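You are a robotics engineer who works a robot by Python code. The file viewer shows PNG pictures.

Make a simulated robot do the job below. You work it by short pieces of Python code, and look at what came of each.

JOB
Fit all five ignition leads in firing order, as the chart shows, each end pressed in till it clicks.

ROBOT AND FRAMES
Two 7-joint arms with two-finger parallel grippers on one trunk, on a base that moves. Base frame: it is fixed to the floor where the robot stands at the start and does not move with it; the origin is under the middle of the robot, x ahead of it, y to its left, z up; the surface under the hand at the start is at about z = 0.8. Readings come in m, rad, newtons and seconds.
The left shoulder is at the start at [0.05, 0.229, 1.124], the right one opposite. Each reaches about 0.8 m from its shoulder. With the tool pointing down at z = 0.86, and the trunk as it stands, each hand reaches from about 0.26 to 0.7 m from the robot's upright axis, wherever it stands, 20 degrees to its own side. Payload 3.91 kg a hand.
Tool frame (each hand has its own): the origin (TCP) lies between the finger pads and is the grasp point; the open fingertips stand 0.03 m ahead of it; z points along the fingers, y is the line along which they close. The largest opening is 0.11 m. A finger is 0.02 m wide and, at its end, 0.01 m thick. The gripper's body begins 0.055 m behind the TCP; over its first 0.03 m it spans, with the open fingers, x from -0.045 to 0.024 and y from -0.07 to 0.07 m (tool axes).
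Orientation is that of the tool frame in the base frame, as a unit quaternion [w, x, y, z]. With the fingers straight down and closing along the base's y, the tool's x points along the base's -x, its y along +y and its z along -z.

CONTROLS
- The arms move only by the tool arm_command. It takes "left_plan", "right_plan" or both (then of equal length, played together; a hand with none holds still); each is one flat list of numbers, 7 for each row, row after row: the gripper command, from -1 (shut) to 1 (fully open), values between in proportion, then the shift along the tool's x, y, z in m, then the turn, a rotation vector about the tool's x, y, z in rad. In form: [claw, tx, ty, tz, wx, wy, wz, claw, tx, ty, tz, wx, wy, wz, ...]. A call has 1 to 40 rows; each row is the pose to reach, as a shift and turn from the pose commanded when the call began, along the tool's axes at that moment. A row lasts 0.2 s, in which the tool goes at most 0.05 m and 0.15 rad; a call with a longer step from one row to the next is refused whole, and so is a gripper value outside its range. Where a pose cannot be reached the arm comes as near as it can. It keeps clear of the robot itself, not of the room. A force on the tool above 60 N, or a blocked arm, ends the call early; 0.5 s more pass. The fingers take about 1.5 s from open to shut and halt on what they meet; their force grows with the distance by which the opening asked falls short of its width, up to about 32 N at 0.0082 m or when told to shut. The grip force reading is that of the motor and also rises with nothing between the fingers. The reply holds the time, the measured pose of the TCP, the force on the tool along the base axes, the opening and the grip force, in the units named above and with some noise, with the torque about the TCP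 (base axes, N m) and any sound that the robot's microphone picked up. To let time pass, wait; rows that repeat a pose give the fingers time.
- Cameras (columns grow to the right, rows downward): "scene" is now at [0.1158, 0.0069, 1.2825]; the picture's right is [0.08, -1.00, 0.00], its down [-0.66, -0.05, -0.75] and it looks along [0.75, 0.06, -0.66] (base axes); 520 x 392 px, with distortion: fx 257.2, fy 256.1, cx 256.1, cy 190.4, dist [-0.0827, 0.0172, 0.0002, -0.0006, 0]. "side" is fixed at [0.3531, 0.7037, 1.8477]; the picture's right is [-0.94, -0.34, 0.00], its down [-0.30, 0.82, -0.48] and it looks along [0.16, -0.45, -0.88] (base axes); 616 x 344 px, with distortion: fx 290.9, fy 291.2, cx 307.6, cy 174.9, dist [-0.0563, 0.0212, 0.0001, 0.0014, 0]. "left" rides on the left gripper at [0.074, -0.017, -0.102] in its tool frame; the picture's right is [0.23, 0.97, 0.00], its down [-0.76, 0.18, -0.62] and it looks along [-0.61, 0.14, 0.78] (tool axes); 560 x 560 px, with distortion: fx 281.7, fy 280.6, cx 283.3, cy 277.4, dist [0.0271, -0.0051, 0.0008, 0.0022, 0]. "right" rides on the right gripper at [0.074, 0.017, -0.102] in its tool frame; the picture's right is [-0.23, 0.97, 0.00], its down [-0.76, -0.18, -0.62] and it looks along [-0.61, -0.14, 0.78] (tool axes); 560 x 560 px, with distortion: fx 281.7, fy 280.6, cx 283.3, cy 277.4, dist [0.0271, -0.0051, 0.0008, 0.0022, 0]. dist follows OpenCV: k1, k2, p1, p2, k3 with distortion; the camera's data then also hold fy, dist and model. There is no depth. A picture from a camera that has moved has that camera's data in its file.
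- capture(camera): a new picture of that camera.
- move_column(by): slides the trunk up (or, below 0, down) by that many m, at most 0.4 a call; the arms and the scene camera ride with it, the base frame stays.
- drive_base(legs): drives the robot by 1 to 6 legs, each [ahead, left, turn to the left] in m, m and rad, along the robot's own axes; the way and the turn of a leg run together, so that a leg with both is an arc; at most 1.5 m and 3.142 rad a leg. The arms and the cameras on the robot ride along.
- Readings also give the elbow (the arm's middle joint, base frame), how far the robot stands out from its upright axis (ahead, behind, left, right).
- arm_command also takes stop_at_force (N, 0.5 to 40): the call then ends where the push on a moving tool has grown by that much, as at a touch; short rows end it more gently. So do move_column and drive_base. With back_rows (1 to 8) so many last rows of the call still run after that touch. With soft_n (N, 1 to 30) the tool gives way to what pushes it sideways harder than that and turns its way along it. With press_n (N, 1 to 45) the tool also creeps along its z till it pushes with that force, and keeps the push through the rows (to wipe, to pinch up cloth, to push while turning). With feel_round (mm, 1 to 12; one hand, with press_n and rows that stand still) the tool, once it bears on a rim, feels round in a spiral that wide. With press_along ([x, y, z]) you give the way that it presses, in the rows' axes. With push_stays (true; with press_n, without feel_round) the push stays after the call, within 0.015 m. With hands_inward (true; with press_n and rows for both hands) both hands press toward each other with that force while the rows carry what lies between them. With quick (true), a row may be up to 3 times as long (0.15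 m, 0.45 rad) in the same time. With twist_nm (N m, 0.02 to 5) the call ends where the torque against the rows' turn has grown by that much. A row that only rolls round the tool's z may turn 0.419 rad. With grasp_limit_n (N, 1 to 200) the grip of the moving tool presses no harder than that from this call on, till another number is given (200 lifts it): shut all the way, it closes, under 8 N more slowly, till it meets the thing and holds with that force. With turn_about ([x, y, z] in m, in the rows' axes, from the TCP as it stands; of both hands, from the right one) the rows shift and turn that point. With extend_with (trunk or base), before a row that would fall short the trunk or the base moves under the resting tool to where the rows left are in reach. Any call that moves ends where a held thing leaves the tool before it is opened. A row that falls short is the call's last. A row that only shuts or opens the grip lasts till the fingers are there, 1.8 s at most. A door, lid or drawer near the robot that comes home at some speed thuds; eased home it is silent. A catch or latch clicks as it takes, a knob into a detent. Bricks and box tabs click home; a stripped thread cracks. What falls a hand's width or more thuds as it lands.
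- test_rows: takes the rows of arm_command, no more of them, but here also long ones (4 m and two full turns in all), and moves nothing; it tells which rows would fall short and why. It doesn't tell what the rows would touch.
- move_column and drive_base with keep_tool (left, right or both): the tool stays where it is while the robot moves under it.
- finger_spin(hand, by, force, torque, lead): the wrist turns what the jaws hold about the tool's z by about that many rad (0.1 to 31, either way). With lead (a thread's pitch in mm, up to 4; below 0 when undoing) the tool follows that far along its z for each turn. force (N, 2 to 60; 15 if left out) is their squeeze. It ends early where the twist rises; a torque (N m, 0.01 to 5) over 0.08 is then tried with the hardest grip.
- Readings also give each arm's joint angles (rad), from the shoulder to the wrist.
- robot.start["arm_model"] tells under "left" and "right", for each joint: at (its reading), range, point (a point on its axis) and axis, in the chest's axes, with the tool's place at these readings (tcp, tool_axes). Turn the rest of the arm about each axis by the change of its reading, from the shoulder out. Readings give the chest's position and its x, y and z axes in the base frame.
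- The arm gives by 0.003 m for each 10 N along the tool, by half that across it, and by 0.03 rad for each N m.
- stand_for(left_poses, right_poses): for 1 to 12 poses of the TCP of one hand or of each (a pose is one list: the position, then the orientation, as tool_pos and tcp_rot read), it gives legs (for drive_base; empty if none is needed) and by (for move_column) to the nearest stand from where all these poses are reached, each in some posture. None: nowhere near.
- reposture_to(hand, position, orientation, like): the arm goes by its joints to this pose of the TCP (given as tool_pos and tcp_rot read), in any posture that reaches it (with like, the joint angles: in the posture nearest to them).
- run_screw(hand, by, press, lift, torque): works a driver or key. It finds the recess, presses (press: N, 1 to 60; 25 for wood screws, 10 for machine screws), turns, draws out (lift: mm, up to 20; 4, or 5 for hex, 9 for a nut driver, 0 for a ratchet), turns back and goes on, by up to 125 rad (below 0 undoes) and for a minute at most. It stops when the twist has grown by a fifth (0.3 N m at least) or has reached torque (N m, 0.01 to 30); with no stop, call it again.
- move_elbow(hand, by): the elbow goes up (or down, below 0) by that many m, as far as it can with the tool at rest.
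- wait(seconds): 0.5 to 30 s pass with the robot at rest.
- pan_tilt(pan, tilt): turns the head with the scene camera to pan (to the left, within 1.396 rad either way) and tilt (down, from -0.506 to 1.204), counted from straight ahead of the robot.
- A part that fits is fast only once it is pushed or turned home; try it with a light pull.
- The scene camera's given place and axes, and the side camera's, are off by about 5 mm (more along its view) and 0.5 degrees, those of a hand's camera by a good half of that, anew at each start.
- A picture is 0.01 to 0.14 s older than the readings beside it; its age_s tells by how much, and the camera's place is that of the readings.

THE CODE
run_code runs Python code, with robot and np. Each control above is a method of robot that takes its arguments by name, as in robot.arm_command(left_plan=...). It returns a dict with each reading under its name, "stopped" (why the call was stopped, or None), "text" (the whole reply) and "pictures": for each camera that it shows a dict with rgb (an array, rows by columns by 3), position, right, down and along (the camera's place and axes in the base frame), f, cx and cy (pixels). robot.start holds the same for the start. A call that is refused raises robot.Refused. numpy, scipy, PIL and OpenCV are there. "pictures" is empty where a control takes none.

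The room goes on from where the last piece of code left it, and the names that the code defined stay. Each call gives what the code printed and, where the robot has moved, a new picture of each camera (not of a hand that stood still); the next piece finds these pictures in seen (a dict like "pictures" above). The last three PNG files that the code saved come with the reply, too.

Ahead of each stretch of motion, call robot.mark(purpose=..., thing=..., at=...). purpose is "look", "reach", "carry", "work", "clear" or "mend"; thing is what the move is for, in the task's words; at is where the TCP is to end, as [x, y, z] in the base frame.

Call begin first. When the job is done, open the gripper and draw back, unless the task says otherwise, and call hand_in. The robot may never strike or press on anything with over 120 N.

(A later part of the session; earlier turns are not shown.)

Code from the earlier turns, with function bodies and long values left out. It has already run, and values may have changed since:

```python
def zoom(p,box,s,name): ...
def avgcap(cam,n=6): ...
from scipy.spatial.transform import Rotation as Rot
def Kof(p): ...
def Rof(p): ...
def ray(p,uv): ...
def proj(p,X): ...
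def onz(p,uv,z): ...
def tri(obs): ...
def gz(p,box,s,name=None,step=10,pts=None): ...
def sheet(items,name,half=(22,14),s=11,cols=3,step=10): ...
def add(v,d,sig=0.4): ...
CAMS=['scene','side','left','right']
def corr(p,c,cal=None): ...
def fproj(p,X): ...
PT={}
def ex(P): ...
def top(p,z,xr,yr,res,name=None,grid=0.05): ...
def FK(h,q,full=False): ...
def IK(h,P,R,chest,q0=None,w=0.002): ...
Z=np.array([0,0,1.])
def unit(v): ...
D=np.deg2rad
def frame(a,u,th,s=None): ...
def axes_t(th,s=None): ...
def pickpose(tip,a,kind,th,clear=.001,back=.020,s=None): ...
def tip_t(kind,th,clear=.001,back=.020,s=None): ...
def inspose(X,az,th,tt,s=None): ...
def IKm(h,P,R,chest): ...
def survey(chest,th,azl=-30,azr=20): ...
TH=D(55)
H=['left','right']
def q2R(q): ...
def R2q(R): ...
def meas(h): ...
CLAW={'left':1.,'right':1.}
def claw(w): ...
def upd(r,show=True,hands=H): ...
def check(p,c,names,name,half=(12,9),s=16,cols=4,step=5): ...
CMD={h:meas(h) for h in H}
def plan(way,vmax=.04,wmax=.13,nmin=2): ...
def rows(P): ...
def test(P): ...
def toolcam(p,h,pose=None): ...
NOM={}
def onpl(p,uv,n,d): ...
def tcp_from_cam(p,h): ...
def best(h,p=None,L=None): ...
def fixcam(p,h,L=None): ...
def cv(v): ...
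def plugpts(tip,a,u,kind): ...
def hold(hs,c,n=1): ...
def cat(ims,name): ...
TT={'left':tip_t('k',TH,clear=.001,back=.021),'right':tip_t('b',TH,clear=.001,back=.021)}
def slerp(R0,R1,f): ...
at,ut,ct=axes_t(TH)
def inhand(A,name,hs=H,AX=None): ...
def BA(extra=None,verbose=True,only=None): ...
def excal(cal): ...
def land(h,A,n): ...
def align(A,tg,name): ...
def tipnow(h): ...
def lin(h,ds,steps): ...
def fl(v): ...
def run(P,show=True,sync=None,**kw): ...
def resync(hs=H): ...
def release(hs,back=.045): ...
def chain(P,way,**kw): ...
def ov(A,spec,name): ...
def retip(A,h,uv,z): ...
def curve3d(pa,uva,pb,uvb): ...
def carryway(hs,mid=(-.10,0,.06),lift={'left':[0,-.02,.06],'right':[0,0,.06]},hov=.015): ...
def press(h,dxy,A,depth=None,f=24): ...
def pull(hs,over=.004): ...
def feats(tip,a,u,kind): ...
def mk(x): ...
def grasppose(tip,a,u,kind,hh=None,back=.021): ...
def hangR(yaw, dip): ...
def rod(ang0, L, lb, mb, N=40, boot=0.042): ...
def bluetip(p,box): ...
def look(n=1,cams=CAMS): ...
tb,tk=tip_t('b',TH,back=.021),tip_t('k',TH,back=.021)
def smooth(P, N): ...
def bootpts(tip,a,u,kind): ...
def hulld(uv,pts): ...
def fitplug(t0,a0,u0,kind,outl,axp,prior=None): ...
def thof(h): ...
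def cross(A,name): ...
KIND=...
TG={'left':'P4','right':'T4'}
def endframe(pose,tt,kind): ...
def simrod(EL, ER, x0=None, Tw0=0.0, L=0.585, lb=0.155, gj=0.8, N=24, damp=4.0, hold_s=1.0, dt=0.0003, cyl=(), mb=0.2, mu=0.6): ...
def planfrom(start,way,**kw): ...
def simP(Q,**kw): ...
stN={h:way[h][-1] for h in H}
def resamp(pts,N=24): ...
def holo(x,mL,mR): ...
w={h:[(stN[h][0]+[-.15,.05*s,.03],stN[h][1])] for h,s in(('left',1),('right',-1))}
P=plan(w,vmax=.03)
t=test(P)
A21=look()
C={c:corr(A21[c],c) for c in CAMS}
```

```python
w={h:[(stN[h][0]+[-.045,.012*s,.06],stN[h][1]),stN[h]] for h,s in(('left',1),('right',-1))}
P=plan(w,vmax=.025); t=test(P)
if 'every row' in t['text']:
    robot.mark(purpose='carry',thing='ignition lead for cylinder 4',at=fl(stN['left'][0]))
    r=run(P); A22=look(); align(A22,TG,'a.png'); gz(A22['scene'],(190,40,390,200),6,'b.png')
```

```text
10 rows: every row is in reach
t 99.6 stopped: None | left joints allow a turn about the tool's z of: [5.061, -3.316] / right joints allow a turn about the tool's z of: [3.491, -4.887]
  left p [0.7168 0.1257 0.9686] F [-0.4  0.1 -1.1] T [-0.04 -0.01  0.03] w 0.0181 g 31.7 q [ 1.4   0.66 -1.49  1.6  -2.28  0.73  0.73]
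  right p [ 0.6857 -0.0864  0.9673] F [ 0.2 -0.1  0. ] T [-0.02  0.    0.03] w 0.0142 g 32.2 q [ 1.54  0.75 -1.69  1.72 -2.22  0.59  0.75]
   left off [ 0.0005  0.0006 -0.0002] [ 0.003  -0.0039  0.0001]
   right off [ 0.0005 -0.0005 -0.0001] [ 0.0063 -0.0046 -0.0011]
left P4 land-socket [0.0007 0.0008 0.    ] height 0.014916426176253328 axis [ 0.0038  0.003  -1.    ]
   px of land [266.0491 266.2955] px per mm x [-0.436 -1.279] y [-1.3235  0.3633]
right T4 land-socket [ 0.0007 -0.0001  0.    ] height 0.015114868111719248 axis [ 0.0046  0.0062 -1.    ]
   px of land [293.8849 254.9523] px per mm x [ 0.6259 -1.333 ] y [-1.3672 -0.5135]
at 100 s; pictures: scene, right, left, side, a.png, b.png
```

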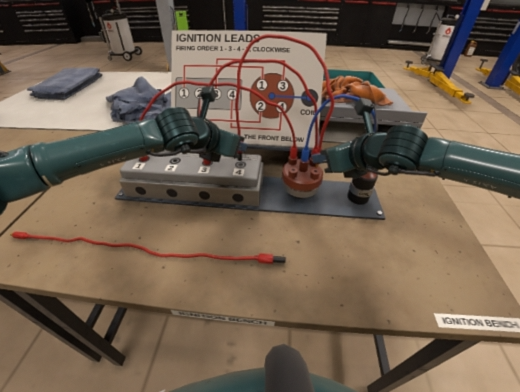

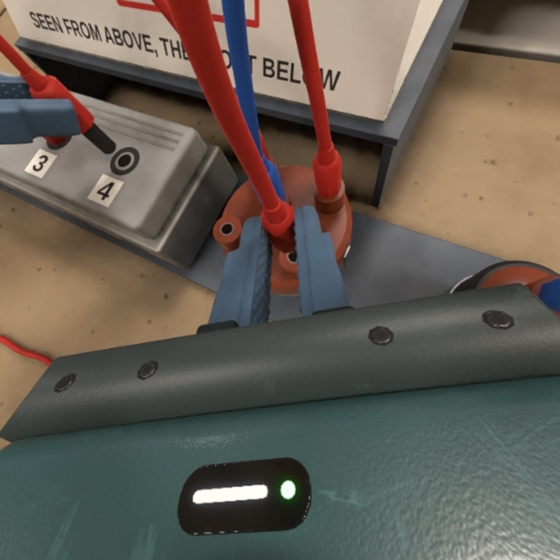

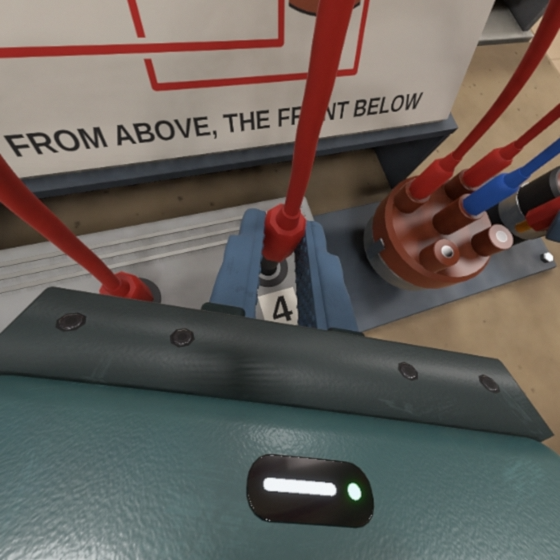

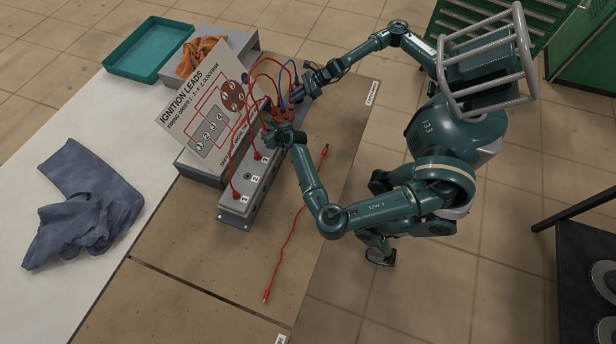

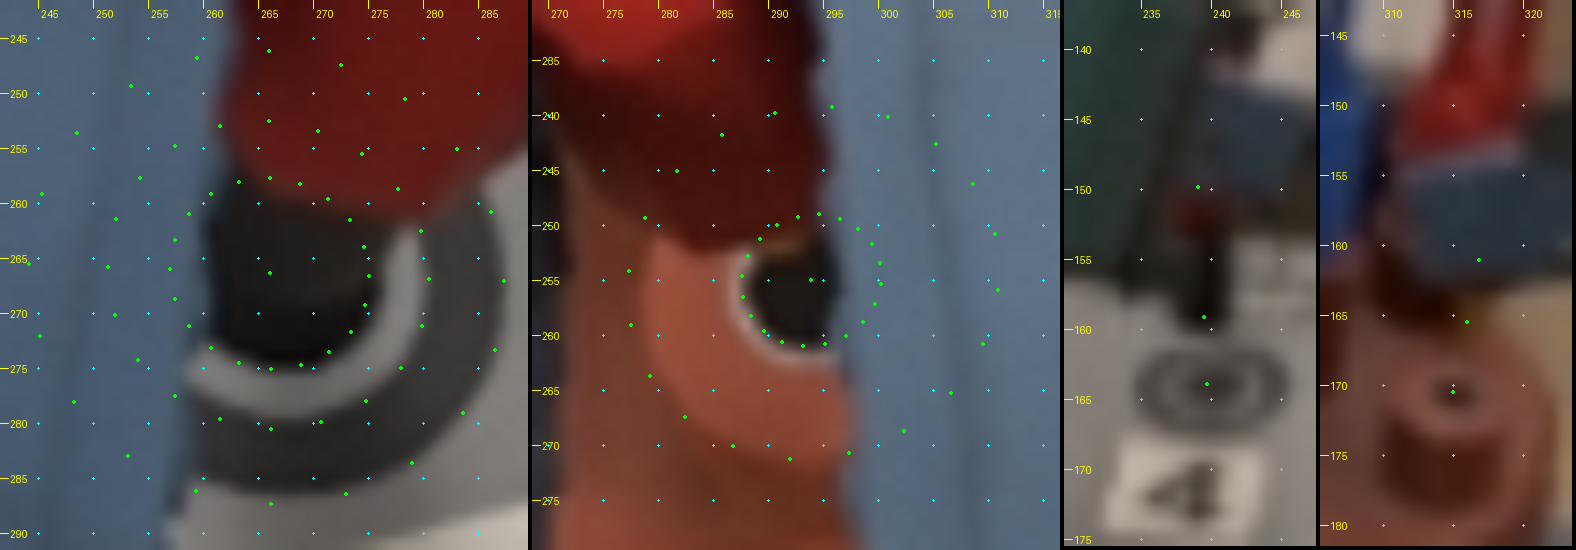

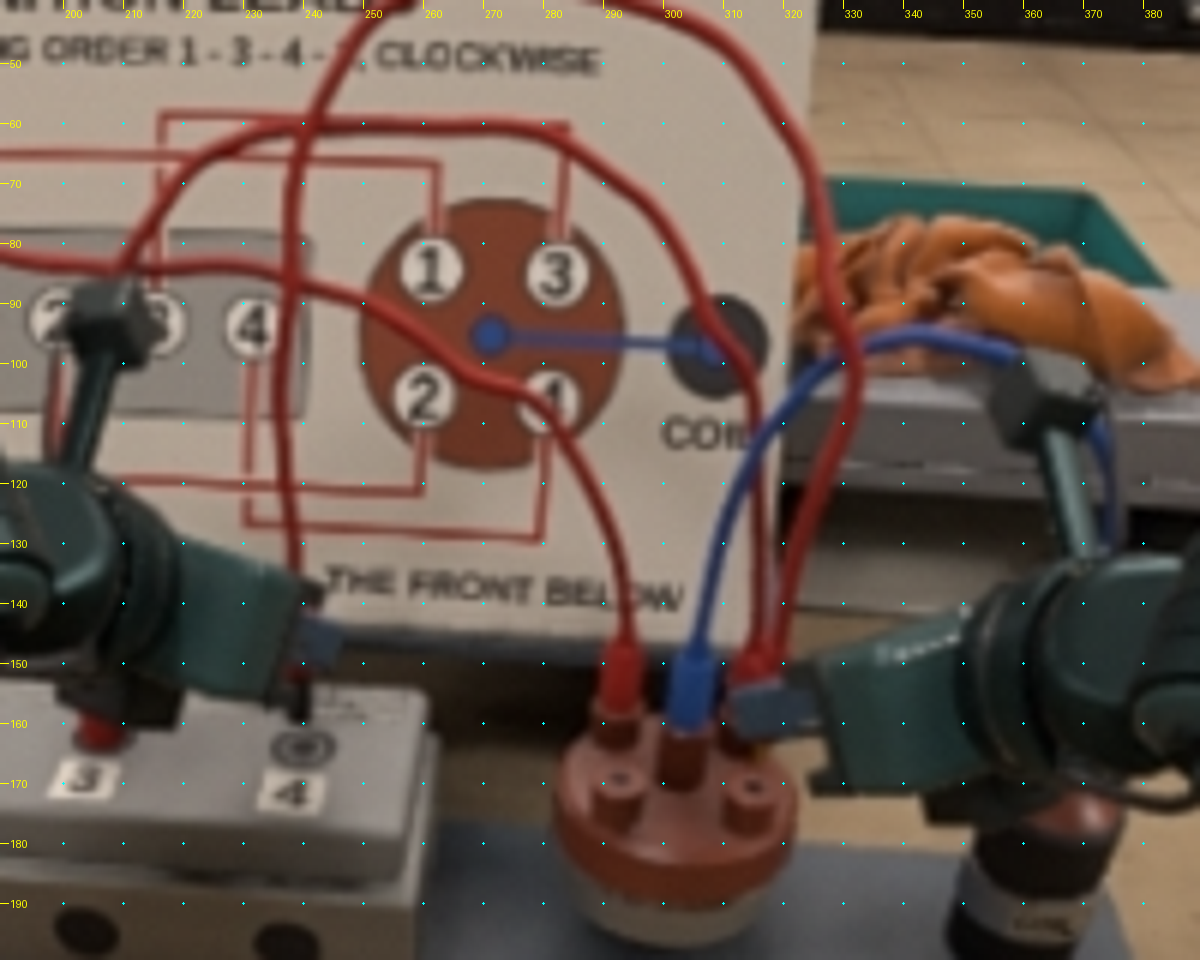

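```python
r=press('left',(-.0004,-.0008),A22)
if r.get('heard'): r=press('right',(-.0004,-.0001),A22)
if r.get('heard'):
    robot.mark(purpose='work',thing='light pull on both ends of lead 4',at=fl(best('right')[0]))
    r=pull(H,.0045)
```

```text
t 102.7 stopped: None | left joints allow a turn about the tool's z of: [4.887, -3.316] / heard: snap
  left p [0.7149 0.1239 0.926 ] F [-1.8  2.4 10.3] T [-0.06 -0.11  0.01] w 0.0181 g 32.5 q [ 1.33  0.65 -1.52  1.58 -2.4   0.66  0.8 ]
   left off [-0.0008  0.0005  0.0074] [-0.006  -0.014   0.0007]
   depth [ 0.     -0.0002 -0.0282]
t 105.1 stopped: None | right joints allow a turn about the tool's z of: [3.491, -4.712] / heard: snap
  right p [ 0.6851 -0.0862  0.9403] F [-1.1  0.1 15.4] T [ 0.14 -0.2  -0.04] w 0.0142 g 32.1 q [ 1.47  0.75 -1.69  1.7  -2.33  0.55  0.81]
   right off [-0.0005 -0.0001  0.0114] [ 0.0062 -0.0212  0.0029]
   depth [ 0.0004 -0.0001 -0.0121]
t 106.0 stopped: None | left joints allow a turn about the tool's z of: [4.887, -3.316] / right joints allow a turn about the tool's z of: [3.491, -4.887]
  left p [0.7171 0.1237 0.9268] F [ 0.5 -1.4 -6.5] T [-0.09  0.08 -0.03] w 0.0181 g 32.2 q [ 1.34  0.65 -1.52  1.57 -2.37  0.68  0.78]
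  right p [ 0.6846 -0.0864  0.9413] F [ 2.3  3.2 -6.2] T [ 0.04 -0.01  0.03] w 0.0142 g 32.5 q [ 1.49  0.75 -1.7   1.71 -2.28  0.57  0.78]
   left off [ 0.0009  0.0004 -0.0032] [ 0.001   0.0063 -0.0002]
   right off [-0.0003  0.0005 -0.0034] [-0.0017  0.004   0.0004]
   depth left [ 0.0005  0.0001 -0.0277]
   depth right [-0.0005  0.0002 -0.0116]
at 106 s; pictures: scene, right, left, side
```

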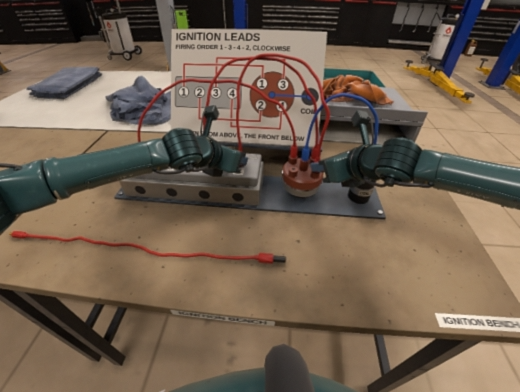

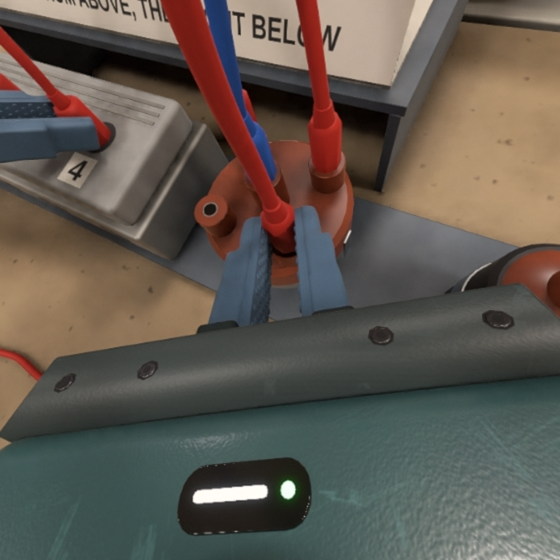

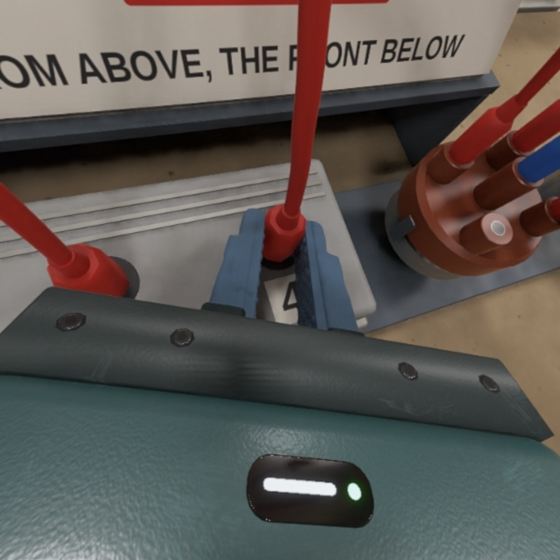

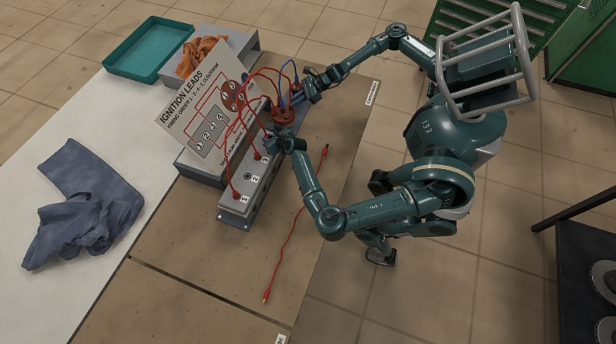

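```python
aCk=unit([-.017,-1,0])
pc=pickpose(PT['Ck'],aCk,'k',TH,clear=.001,back=.021)
for zc in(1.124,1.22):
  ch=np.array([.08,.02,zc]); print(zc)
  wayC={'left':[([.505,.10,.95],hangR(D(262),D(15))),([.47,.22,1.18],hangR(D(222),D(50))),([.46,.27,1.31],hangR(D(170),D(68))),([.47,.28,1.345],hangR(D(105),D(70)))]}
  Q=planfrom({'left':pc},wayC,vmax=.03,wmax=.12)
  q=np.array([1,.58,-1.26,1.75,-1.74,1.09,2.58])
  for p,R,_ in Q['left'][::3]+[Q['left'][-1]]:
    q,e,m=IK('left',p,R,ch,q); print(p,q.round(2),'%.4f %.2f'%(e,m))
EL=[endframe(p,tk,'k') for p in Q['left']]
x0=np.linspace(EL[0][0],EL[0][0]+[.01,.605,0],25)
o=simrod(EL,None,x0=x0,L=.605,lb=.15,mb=.15,damp=1.5)
for x,_ in o[::3]: print(x[0],x[-1],x[:,0].max().round(3))
```

```text
1.124
[0.5169 0.0496 0.8313] [ 1.04  0.62 -1.32  1.75 -1.67  1.05  2.54] 0.0000 0.46
[0.5115 0.0738 0.8907] [ 1.39  0.68 -1.55  1.83 -1.48  1.09  2.6 ] 0.0000 0.40
[0.5022 0.1106 0.972 ] [ 1.79  0.7  -1.74  1.88 -1.26  1.25  2.53] 0.0000 0.47
[0.4898 0.1522 1.0505] [ 2.08  0.69 -1.82  1.89 -1.13  1.48  2.35] 0.0000 0.53
[0.4768 0.1948 1.1284] [ 2.33  0.7  -1.86  1.89 -1.1   1.69  2.06] 0.0000 0.32
[0.4679 0.2293 1.2022] [ 2.48  0.77 -1.8   1.87 -1.13  1.81  1.66] 0.0000 0.20
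[0.4631 0.2518 1.2592] [ 2.53  0.86 -1.68  1.83 -1.18  1.85  1.27] 0.0000 0.16
[0.4603 0.2666 1.2996] [ 2.52  0.94 -1.55  1.79 -1.22  1.83  0.89] 0.0000 0.18
[0.4603 0.273  1.3202] [ 2.47  0.99 -1.44  1.75 -1.19  1.79  0.53] 0.0000 0.22
[0.4621 0.2769 1.3339] [ 2.43  1.   -1.4   1.63 -1.07  1.77  0.17] 0.0000 0.24
[0.4653 0.2792 1.3421] [ 2.41  0.98 -1.43  1.48 -0.91  1.8  -0.16] 0.0000 0.21
[0.4694 0.28   1.345 ] [ 2.42  0.92 -1.51  1.33 -0.76  1.86 -0.46] 0.0000 0.15
[0.47  0.28  1.345] [ 2.42  0.92 -1.52  1.31 -0.75  1.87 -0.49] 0.0000 0.14
1.22
[0.5169 0.0496 0.8313] [ 0.81  0.54 -1.26  1.56 -1.79  0.98  2.36] 0.0000 0.65
[0.5115 0.0738 0.8907] [ 1.01  0.62 -1.35  1.72 -1.74  1.12  2.49] 0.0000 0.51
[0.5022 0.1106 0.972 ] [ 1.43  0.7  -1.6   1.86 -1.55  1.24  2.54] 0.0000 0.47
[0.4898 0.1522 1.0505] [ 1.81  0.72 -1.78  1.96 -1.39  1.39  2.42] 0.0000 0.55
[0.4768 0.1948 1.1284] [ 2.11  0.75 -1.86  2.05 -1.32  1.56  2.18] 0.0000 0.45
[0.4679 0.2293 1.2022] [ 2.29  0.86 -1.81  2.1  -1.31  1.68  1.8 ] 0.0000 0.33
[0.4631 0.2518 1.2592] [ 2.34  0.99 -1.66  2.11 -1.33  1.72  1.41] 0.0000 0.28
[0.4603 0.2666 1.2996] [ 2.32  1.1  -1.5   2.1  -1.33  1.71  1.01] 0.0000 0.30
[0.4603 0.273  1.3202] [ 2.24  1.17 -1.37  2.07 -1.29  1.65  0.61] 0.0000 0.35
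[0.4621 0.2769 1.3339] [ 2.19  1.2  -1.31  1.96 -1.16  1.62  0.23] 0.0000 0.39
[0.4653 0.2792 1.3421] [ 2.18  1.18 -1.34  1.81 -0.99  1.64 -0.13] 0.0000 0.37
[0.4694 0.28   1.345 ] [ 2.19  1.13 -1.41  1.68 -0.85  1.69 -0.44] 0.0000 0.31
[0.47  0.28  1.345] [ 2.19  1.12 -1.43  1.66 -0.83  1.7  -0.48] 0.0000 0.31
[0.516  0.0533 0.8206] [0.527  0.6568 0.8033] 0.527
[0.5088 0.0886 0.897 ] [0.5271 0.6738 0.8033] 0.527
[0.5001 0.131  0.9783] [0.5264 0.6785 0.8033] 0.529
[0.4905 0.1769 1.0585] [0.5261 0.6726 0.8031] 0.54
[0.483  0.2193 1.1391] [0.5292 0.6467 0.8032] 0.55
[0.4807 0.2456 1.2096] [0.5461 0.5637 0.8033] 0.575
[0.4798 0.2605 1.2634] [0.5867 0.4277 0.8034] 0.601
[0.4791 0.2666 1.2992] [0.6387 0.2161 0.8329] 0.639
[0.4784 0.2658 1.3173] [0.597  0.195  0.8474] 0.598
[0.477  0.264  1.3292] [0.587  0.1574 0.8608] 0.587
[0.4756 0.2621 1.3355] [0.5419 0.1274 0.8664] 0.542
[0.4751 0.261  1.3368] [0.5096 0.1183 0.8675] 0.51
[0.4751 0.261  1.3368] [0.5098 0.1167 0.868 ] 0.51
at 106 s; pictures: none, as the robot has not moved
```

```python
P=release(H)
way={'left':[([.595,.10,.955],slerp(CMD['left'][1],pc[1],.4)),(pc[0]+.03*Z,pc[1],claw(.035))],'right':[([.56,-.125,.98],CMD['right'][1]),([.47,-.12,.97],CMD['right'][1],claw(.06))]}
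t=test(chain(P,way))
if 'every row' in t['text']:
    robot.mark(purpose='clear',thing='ignition lead for cylinder 4',at=fl(P['left'][-1][0]))
    r=run(P,sync=1)
    if not r['stopped']:
        robot.mark(purpose='reach',thing='black end of the ignition lead for cylinder 2',at=fl(pc[0]))
        r=run(plan(way))
        A23=look(); ov(A23,[('left',PT['Ck'],aCk,'k')],'a.png')
```

```text
25 rows: right hand would fall short: row 22, 23, 24, 25 (row 22: joint 4 at its end (1 is at the shoulder); short by 0.003 m and 0.0 rad; the last pose is in reach with the trunk moved by 0.05 m; with extend_with the robot looks for a place from which the rows are in reach)
at 106 s; pictures: scene, side
```

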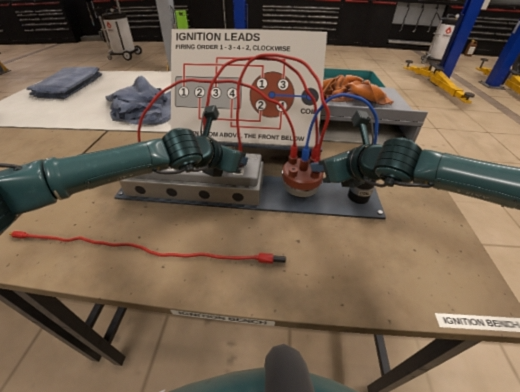

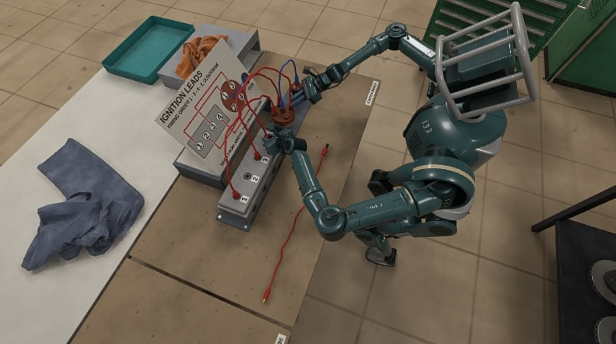

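```python
Rw=inspose([0,0,0],D(55),TH,tb)[1]
way['right']=[([.585,-.115,.97],slerp(CMD['right'][1],Rw,.4)),([.52,-.11,.96],Rw,claw(.06))]
t=test(chain(P,way))
if 'every row' in t['text']:
    robot.mark(purpose='clear',thing='ignition lead for cylinder 4',at=fl(P['left'][-1][0]))
    r=run(P,sync=1)
    if not r['stopped']:
        robot.mark(purpose='reach',thing='black end of the ignition lead for cylinder 2',at=fl(pc[0]))
        r=run(plan(way))
        A23=look(); ov(A23,[('left',PT['Ck'],aCk,'k')],'a.png')
```

```text
25 rows: every row is in reach
t 108.3 stopped: None | left joints allow a turn about the tool's z of: [4.887, -3.316] / right joints allow a turn about the tool's z of: [3.491, -4.887]
  left p [0.6839 0.1398 0.9555] F [ 0.1 -0.1  0. ] T [0.02 0.02 0.  ] w 0.033 g 0.0 q [ 1.36  0.77 -1.48  1.76 -2.37  0.75  0.8 ]
  right p [ 0.6525 -0.1058  0.9692] F [ 0.1 -0.2  0.7] T [ 0.02 -0.02  0.03] w 0.0265 g 0.1 q [ 1.53  0.87 -1.67  1.87 -2.25  0.63  0.78]
   left off [-0.001  -0.0002 -0.0011] [ 0.0002 -0.0076 -0.0008]
   right off [-0.0016 -0.0002 -0.0017] [-0.0013 -0.0046 -0.0013]
t 113.0 stopped: None | left joints allow a turn about the tool's z of: [5.585, -0.349] / right joints allow a turn about the tool's z of: [2.793, -4.189]
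  left p [0.5182 0.0471 0.8621] F [-0.4 -0.6  0.8] T [0.03 0.01 0.01] w 0.033 g 0.2 q [ 0.98  0.6  -1.17  1.78 -1.71  1.18  2.57]
  right p [ 0.5202 -0.1089  0.9611] F [-0.9 -0.6  0. ] T [ 0.01 -0.03  0.02] w 0.0598 g 0.1 q [ 1.61  1.16 -1.82  2.22 -1.92  0.44  0.27]
   left off [-0.     -0.0022  0.0008] [-0.0041  0.0018 -0.0012]
   right off [0.0006 0.0002 0.0014] [ 0.0001 -0.0017 -0.0036]
left tip px [276.3198 217.2533]
at 113 s; pictures: scene, right, left, side, a.png
```

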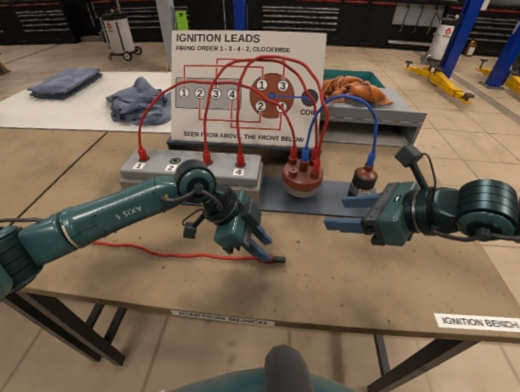

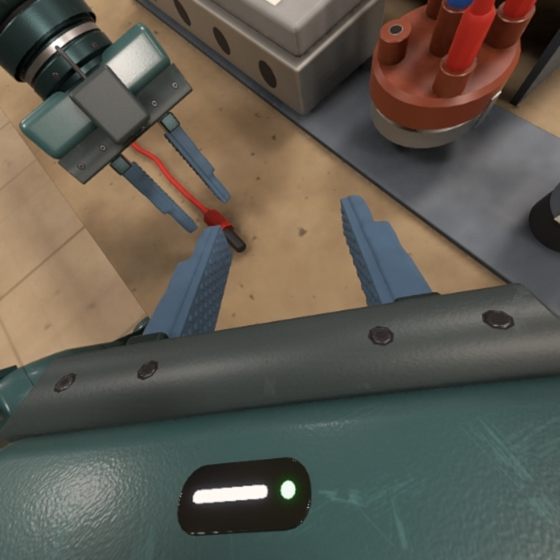

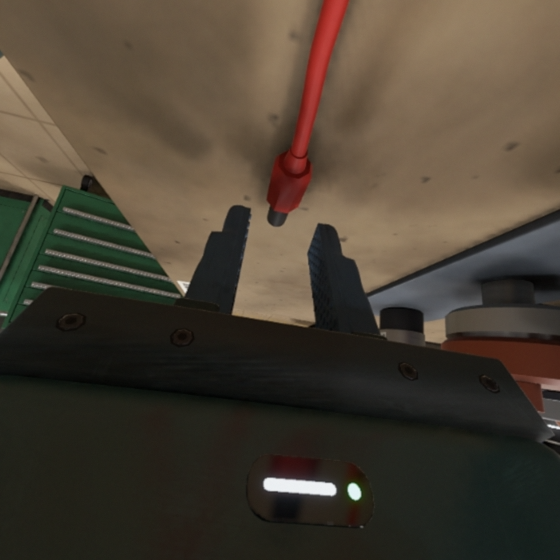

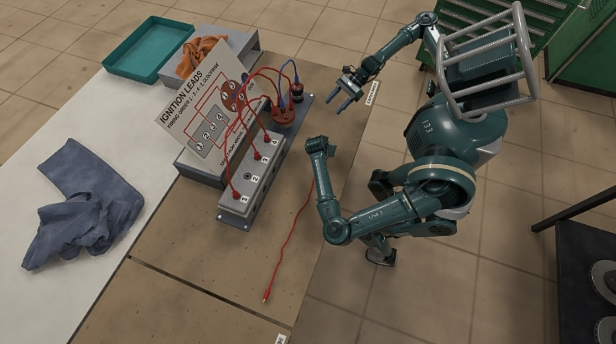

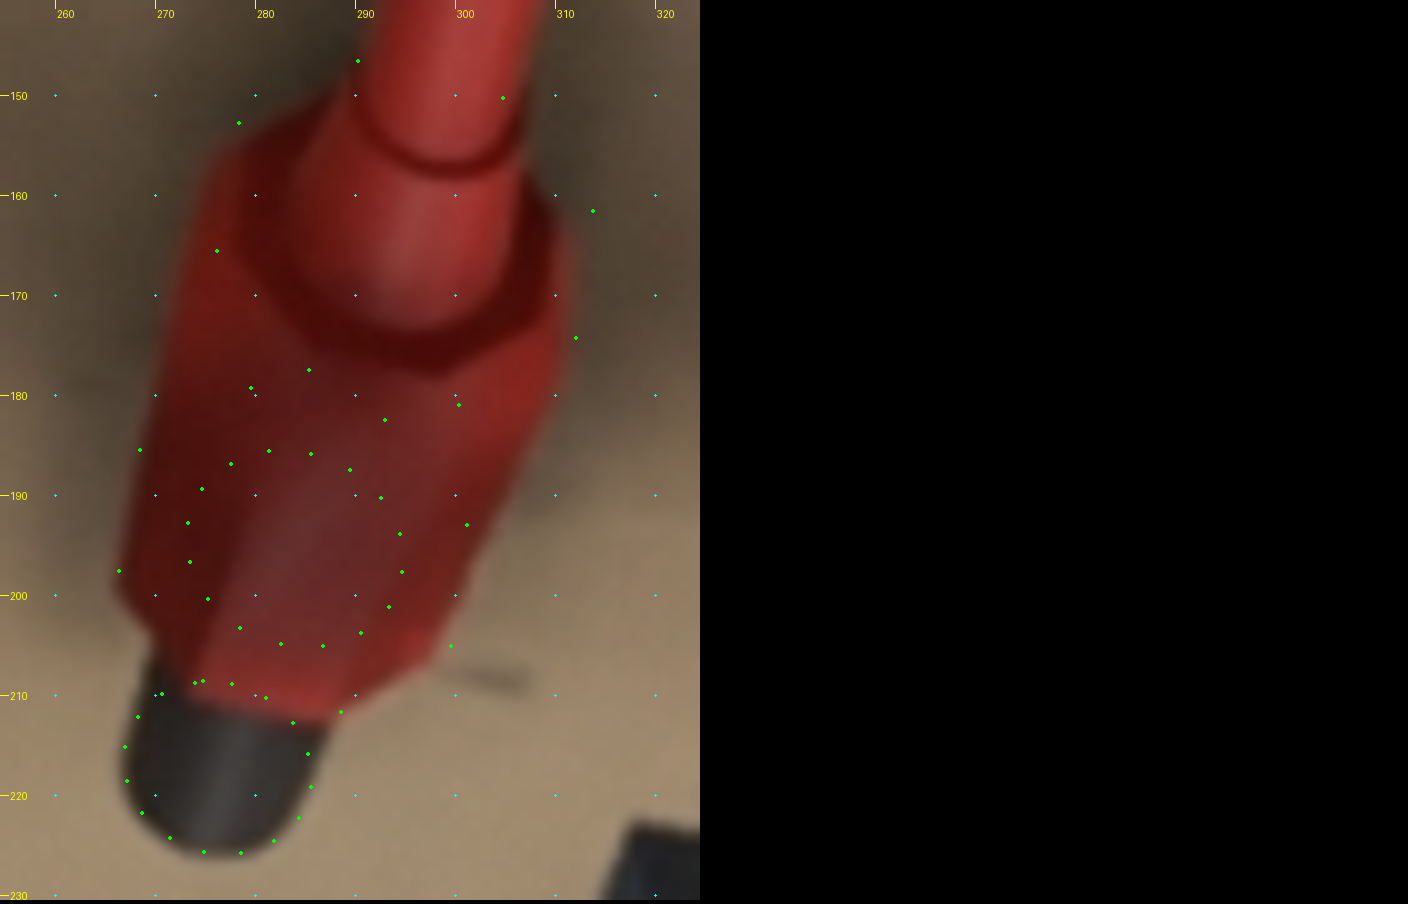

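```python
TIP={'left':retip(A23,'left',(276,218),.8088)}; print(TIP)
pc=pickpose(TIP['left'],aCk,'k',TH,clear=.001,back=.021)
r=run(plan({'left':[pc]},vmax=.01),stop_at_force=6)
if not r['stopped']: r=run(hold(['left'],-1))
A24=look(1,['left']); h='left'
P_,R_=A24[h]['tcp']; t_=R_.T@(TIP[h]-P_); print(h,t_); t_[1]=0; TT[h]=t_
gz(A24[h],(245,190,315,280),9,'a.png',pts=fproj(corr(NOM[h],h),plugpts(TT[h],at,ut,KIND[h])))
wayC={'left':[([.50,.10,.95],hangR(D(260),D(18))),([.46,.21,1.18],hangR(D(220),D(55))),([.45,.245,1.30],hangR(D(170),D(72))),([.465,.25,1.335],hangR(D(105),D(75)))]}
P=smooth(plan(wayC,vmax=.01,wmax=.03),40)
print(max(Rot.from_matrix(a[1].T@b[1]).magnitude() for a,b in zip(P['left'][:-1],P['left'][1:])),max(np.linalg.norm(a[0]-b[0]) for a,b in zip(P['left'][:-1],P['left'][1:])))
t=test(P)
EL=[endframe(p,tk,'k') for p in [pc]+P['left']]
o=simrod(EL,None,x0=np.linspace(EL[0][0],EL[0][0]+[.01,.605,0],25),L=.605,lb=.15,mb=.15,damp=1.)
for x,_ in o[::3]: print(x[0],x[-1],x[:,0].max().round(3))
```

```text
{'left': array([ 0.5159, -0.0098,  0.8088])}
t 114.8 stopped: None | left joints allow a turn about the tool's z of: [5.411, -0.524]
  left p [0.5176 0.048  0.8308] F [-0.8 -0.3 -0.5] T [0.03 0.01 0.02] w 0.033 g 0.0 q [ 0.93  0.59 -1.19  1.75 -1.74  1.13  2.53]
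   left off [ 0.0001 -0.0003  0.0003] [-0.003   0.0005  0.0061]
t 115.6 stopped: None | left_mean force: [-0.07, -0.37, 0.06] / right_mean force: [-0.17, 0.01, -0.02] / left joints allow a turn about the tool's z of: [5.411, -0.524]
  left p [0.5175 0.0479 0.8308] F [-0.3  0.3 -0.2] T [ 0.    0.04 -0.03] w 0.0182 g 32.1 q [ 0.93  0.59 -1.19  1.75 -1.74  1.13  2.53]
   left off [-0.     -0.0002  0.0001] [-0.0012  0.0002  0.0024]
left [-0.034  -0.0004  0.0518]
0.16207682519721248 0.03720300148076413
40 rows: every row is in reach
[0.5169 0.0469 0.8104] [0.5269 0.6517 0.8033] 0.527
[0.5158 0.0509 0.8185] [0.5269 0.6548 0.8033] 0.527
[0.5115 0.0661 0.8495] [0.5271 0.665  0.8033] 0.527
[0.5034 0.0963 0.9109] [0.527  0.6754 0.8033] 0.527
[0.4913 0.1429 1.0008] [0.5262 0.6757 0.8032] 0.531
[0.4784 0.1945 1.1008] [0.5274 0.658  0.8032] 0.539
[0.472  0.229  1.1991] [0.5411 0.5561 0.8033] 0.566
[0.4702 0.2412 1.2693] [0.5925 0.36   0.8035] 0.597
[0.4695 0.2396 1.3031] [0.6311 0.1142 0.851 ] 0.631
[0.4693 0.2352 1.3194] [0.5323 0.1436 0.8496] 0.545
[0.4694 0.2323 1.3263] [0.5664 0.0886 0.8677] 0.566
[0.4699 0.2309 1.3282] [0.5131 0.1056 0.8635] 0.516
[0.4702 0.2304 1.3285] [0.4997 0.0761 0.8682] 0.502
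[0.4703 0.2304 1.3285] [0.5133 0.0955 0.8649] 0.513
[0.4703 0.2304 1.3285] [0.5114 0.0849 0.8659] 0.511
at 116 s; pictures: scene, left, side, a.png
```

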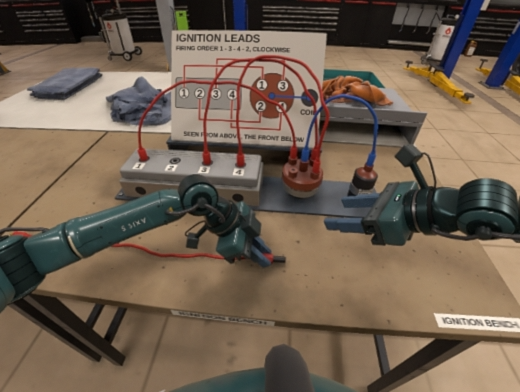

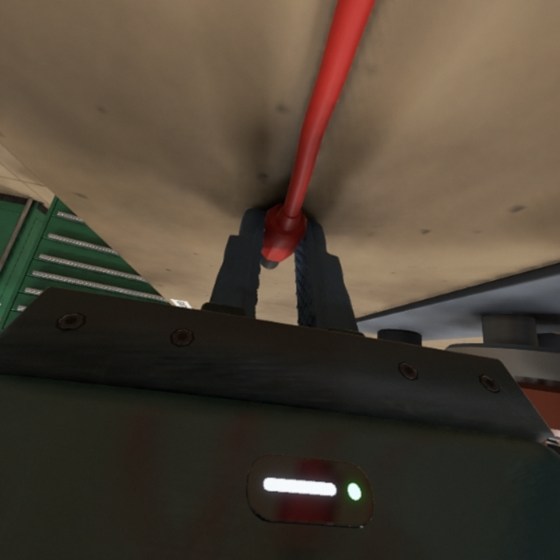

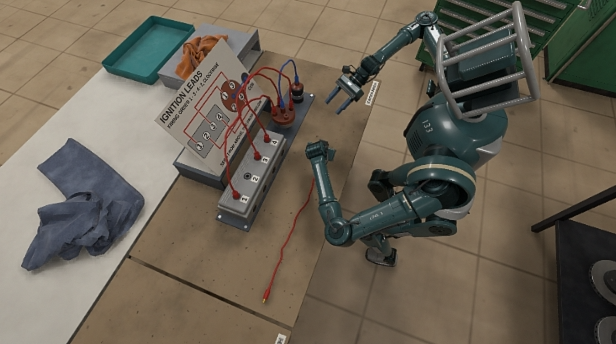

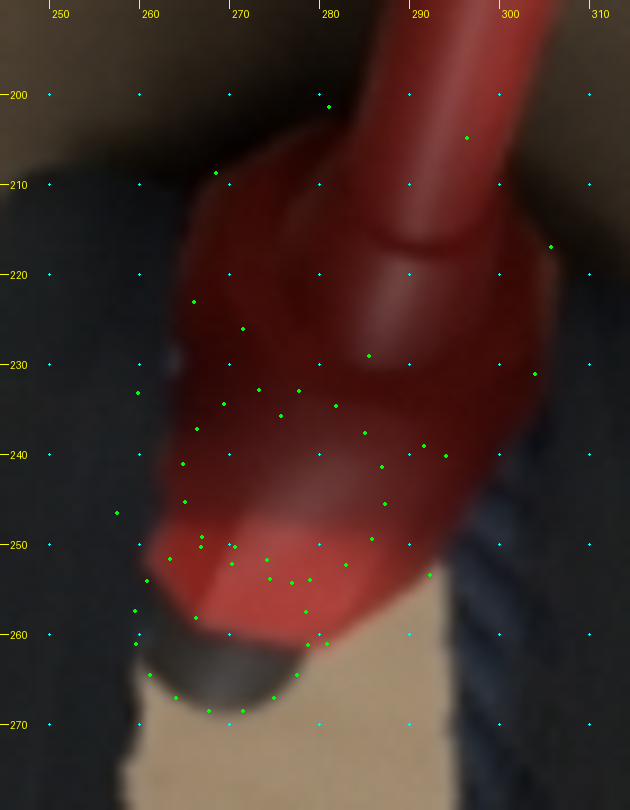

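```python
def retime(P,wts):
    out={h:[(CMD[h][0],CMD[h][1],CLAW[h])]+L for h,L in P.items()}; hs=list(P); n=len(out[hs[0]])
    d=[max(max(np.linalg.norm(out[h][i+1][0]-out[h][i][0])/.04,Rot.from_matrix(out[h][i][1].T@out[h][i+1][1]).magnitude()/.13) for h in hs)+1e-9 for i in range(n-1)]
    s=np.r_[0,np.cumsum(d)]; u=np.interp(np.cumsum(wts)/np.sum(wts)*s[-1],s,np.arange(n)); res={}
    for h,L in out.items():
        res[h]=[]
        for x in u:
            i=min(int(x),n-2); f=x-i
            res[h].append((L[i][0]*(1-f)+L[i+1][0]*f,slerp(L[i][1],L[i+1][1],f),L[i][2]*(1-f)+L[i+1][2]*f))
    return res
wts=np.interp(np.arange(40),[0,3,14,24,32,39],[.3,1,1,.75,.6,.06])
cands={}
for z2,z3,z4 in((1.18,1.30,1.335),(1.15,1.255,1.33),(1.2,1.27,1.32),(1.13,1.23,1.32)):
    wc={'left':[([.50,.10,.95],hangR(D(260),D(18))),([.46,.21,z2],hangR(D(220),D(55))),([.45,.245,z3],hangR(D(170),D(72))),([.465,.25,z4],hangR(D(105),D(75)))]}
    P=retime(plan(wc,vmax=.01,wmax=.03),wts); cands[z3]=P
    EL=[endframe(p,tk,'k') for p in [pc]+P['left']]
    o=simrod(EL,None,x0=np.linspace(EL[0][0],EL[0][0]+[.01,.605,0],25),L=.605,lb=.15,mb=.15,damp=.7,hold_s=1.6)
    E=np.array([x[-1] for x,_ in o])
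    print(z3,max(Rot.from_matrix(a[1].T@b[1]).magnitude() for a,b in zip(P['left'][:-1],P['left'][1:])),'xmax',E[:,0].max(),'ymin',E[:,1].min(),'end',E[-8:].mean(0),np.ptp(E[-8:],axis=0))
```

```text
1.3 0.1170337938727455 xmax 0.628692318963217 ymin 0.07647768089781977 end [0.5089 0.0868 0.8657] [0.028  0.0193 0.0025]
1.255 0.11683868070082117 xmax 0.6307656889991978 ymin 0.064475380578423 end [0.5091 0.0899 0.8604] [0.043  0.0281 0.0027]
1.27 0.11766532043991701 xmax 0.6289468719026858 ymin 0.07573050216957052 end [0.5069 0.0884 0.8503] [0.0305 0.0216 0.0025]
1.23 0.11678384832272837 xmax 0.6299987397894434 ymin 0.06667697566351279 end [0.5139 0.0883 0.8509] [0.0456 0.0279 0.0026]
at 116 s; pictures: none, as the robot has not moved
```

```python
P=cands[1.30]; t=test(P)
if 'every row' in t['text']:
    robot.mark(purpose='carry',thing='ignition lead for cylinder 2, turned end for end',at=fl(P['left'][-1][0]))
    r=run(P)
```

```text
40 rows: every row is in reach
t 123.9 stopped: None | left joints allow a turn about the tool's z of: [2.793, -3.665]
  left p [0.465  0.2494 1.3357] F [-0.1  0.  -0.2] T [0.07 0.04 0.  ] w 0.0183 g 32.1 q [ 2.27  0.95 -1.33  1.46 -0.77  1.76 -0.38]
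   left off [-0.0002 -0.0007  0.0001] [-0.0003  0.0002 -0.0009]
at 124 s; pictures: scene, left, side
```

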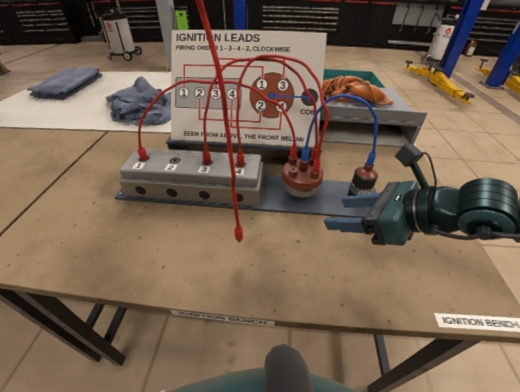

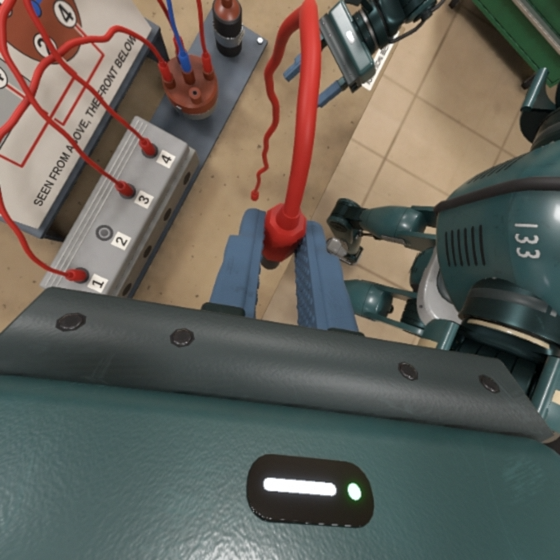

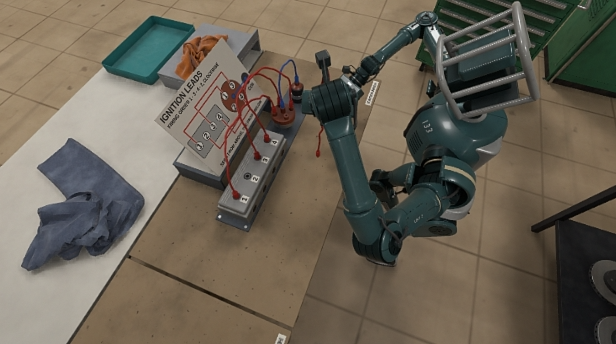

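```python
def redtip(p,box,n=9):
    im=p['rgb'][box[1]:box[3],box[0]:box[2]].astype(float); m=(im[...,0]>2.0*im[...,1]+5)
    v,u=np.nonzero(m); k=v>=v.max()-n; return np.array([u[k].mean()+box[0],v[k].mean()+box[1]])
def endpos(A):
    return tri([(corr(A['scene'],'scene'),redtip(A['scene'],(205,212,280,265),10)),(corr(A['side'],'side'),redtip(A['side'],(303,140,328,175),5))])[0]
print(endpos(seen)); print(endpos(look(1,['scene','side'])))
for i in range(3):
    r=upd(robot.wait(seconds=.5),False); A25=look(); print(r['t'],endpos(A25))
X=endpos(A25); C={c:corr(A25[c],c) for c in CAMS}
sheet([(A25[c],fproj(C[c],X+.01*Z),[fproj(C[c],X)]) for c in CAMS],'a.png',(30,24),12,2,5)
```

```text
[0.5281 0.091  0.8686]
[0.5281 0.091  0.8686]
124.5 [0.5262 0.0899 0.8701]
125.0 [0.5273 0.0902 0.8689]
125.5 [0.5273 0.0901 0.8686]
at 125 s; pictures: scene, side, a.png
```

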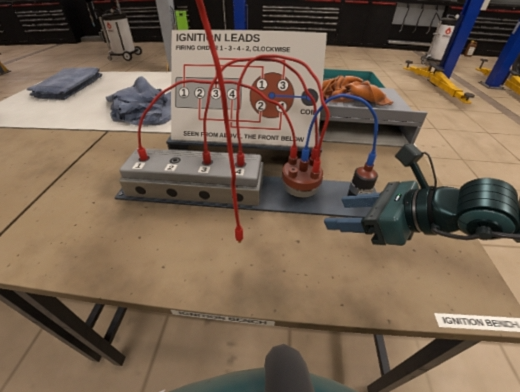

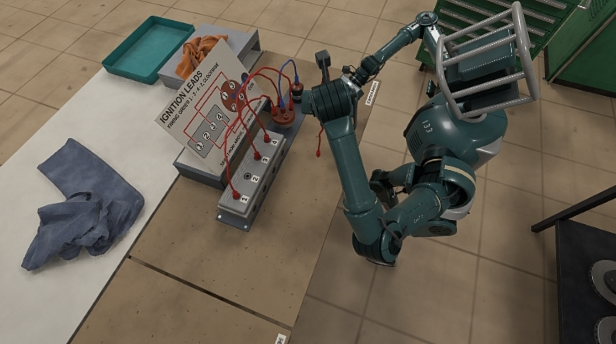

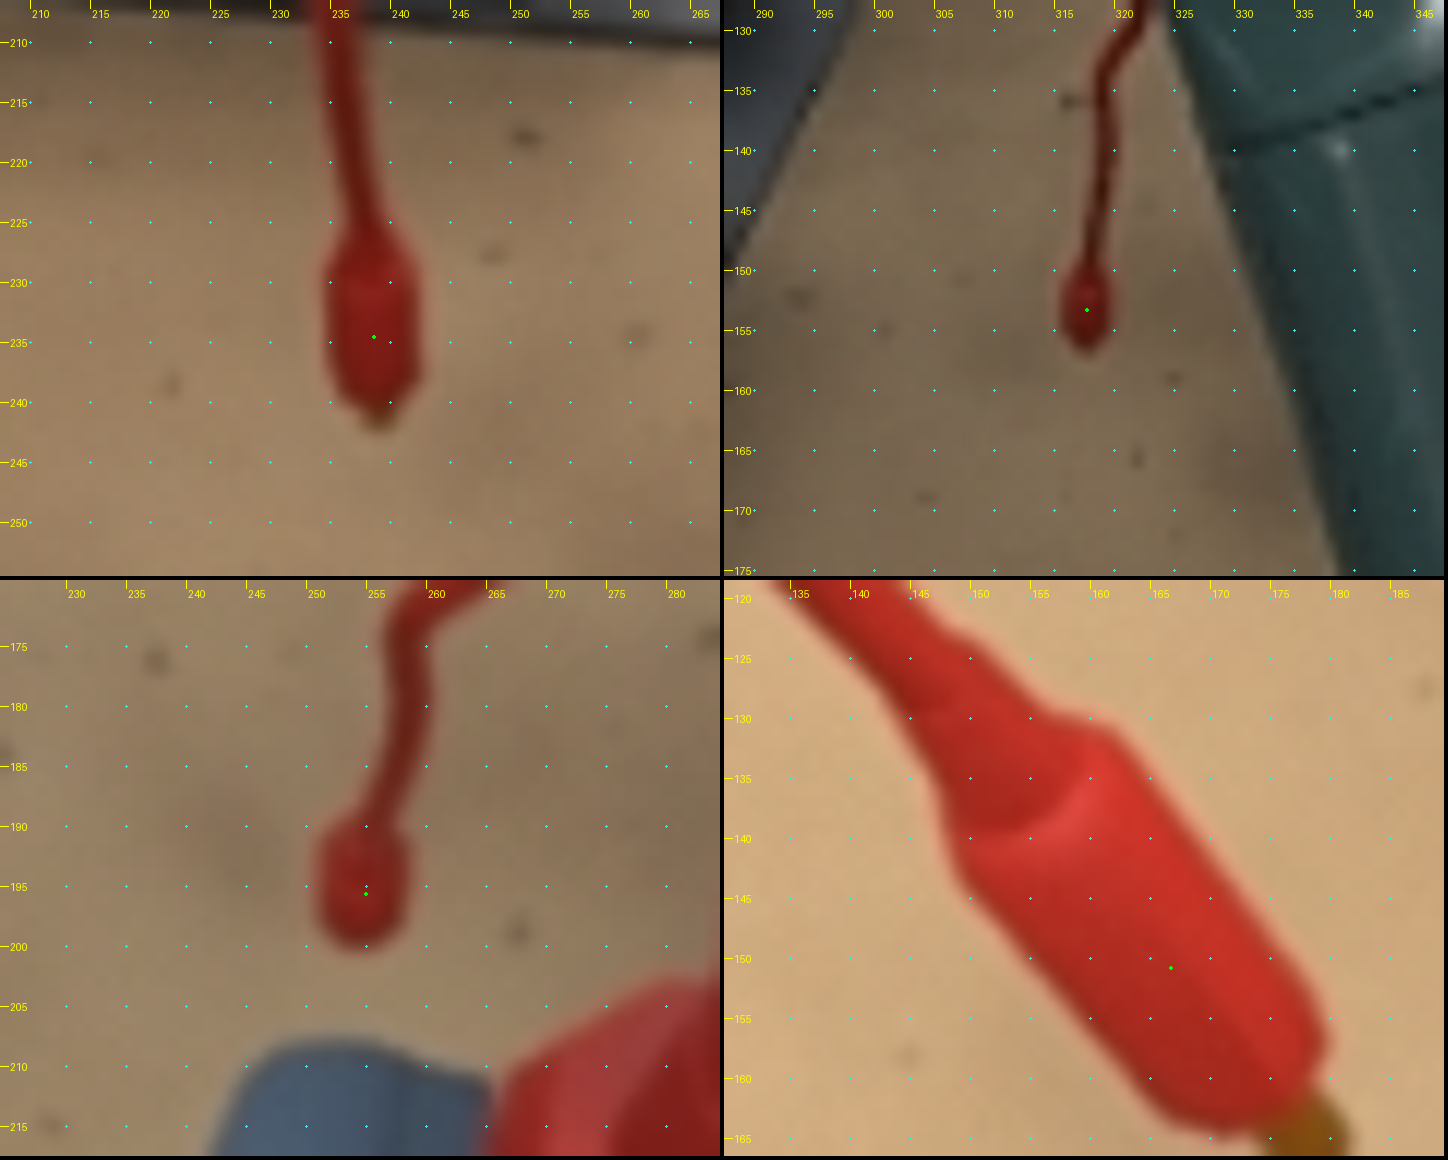

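```python
tF,aF,uF=fitplug(X-.026*Z,-Z,np.array([-.5,-.866,0]),'b',
  [(C['right'],[(161.5,130.8),(170,141.3),(178.5,152.5),(179.8,157),(171,165),(166.3,163.3),(158,154),(149.5,144),(147.6,138)],.4),
   (C['scene'],[(234.5,230),(234.7,237),(236.5,240.2),(242.6,237.5),(242.4,230)],.5),
   (C['side'],[(315.6,153),(319.7,153),(317.6,156.8)],.7),(C['left'],[(250.7,195),(258.6,194),(254.3,200.4)],.7)],
  [(C['right'],0,(178,165.3),.8),(C['scene'],0,(239,241.3),.6),(C['scene'],None,(237.2,223),.8),(C['right'],None,(145,125.5),.8),(C['side'],None,(318.1,148),.8)])
print(tF,aF,uF)
sheet([(A25[c],fproj(C[c],tF-.025*aF),fproj(C[c],plugpts(tF,aF,uF,'b'))) for c in('right','scene')],'a.png',(26,28),12,2,5)
azg=np.rad2deg(np.arctan2(-uF[1],-uF[0])); print(azg)
gR=grasppose(tF,aF,uF if 48<azg<80 else [-.5,-.866,0],'b',hh=.008)
pre=(gR[0]-.04*gR[1][:,2],gR[1],claw(.042))
P=plan({'right':[pre]},vmax=.03); t=test(P)
if 'every row' in t['text'] and aF[2]<-.95:
    robot.mark(purpose='reach',thing='brass end of the ignition lead for cylinder 2',at=fl(gR[0]))
    r=run(P); A26=look(); c=corr(A26['right'],'right')
    sheet([(A26['right'],fproj(c,tF-.025*aF),fproj(c,plugpts(tF,aF,uF,'b')))],'b.png',(35,40),12,1,5)
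```

```text
res [ 1.3  0.2 -0.3  0.7  0.8 -0.2  0.1  0.8 -0.1 -0.3 -0.2  0.3 -0.7  0.4  0.1 -0.   0.6  0.5 -0.3 -0.6  1.1  0.4  0.1 -0.  -0.7 -0.7  0.2 -0.   0.   0.1  0.
  0.   0.3]
[0.527  0.0903 0.8464] [-0.0099 -0.0006 -1.    ] [-0.3438 -0.939   0.004 ]
69.88893749639715
7 rows: every row is in reach
t 127.2 stopped: None | right joints allow a turn about the tool's z of: [3.491, -4.363]
  right p [0.51   0.0397 0.9131] F [ 0.2 -0.9 -0.5] T [0.03 0.   0.01] w 0.0429 g 0.1 q [ 1.47  0.68 -1.8   2.02 -2.08  0.4   0.37]
   right off [ 0.0002 -0.0001  0.0001] [0.0021 0.0024 0.0057]
at 127 s; pictures: scene, right, side, a.png, b.png
```

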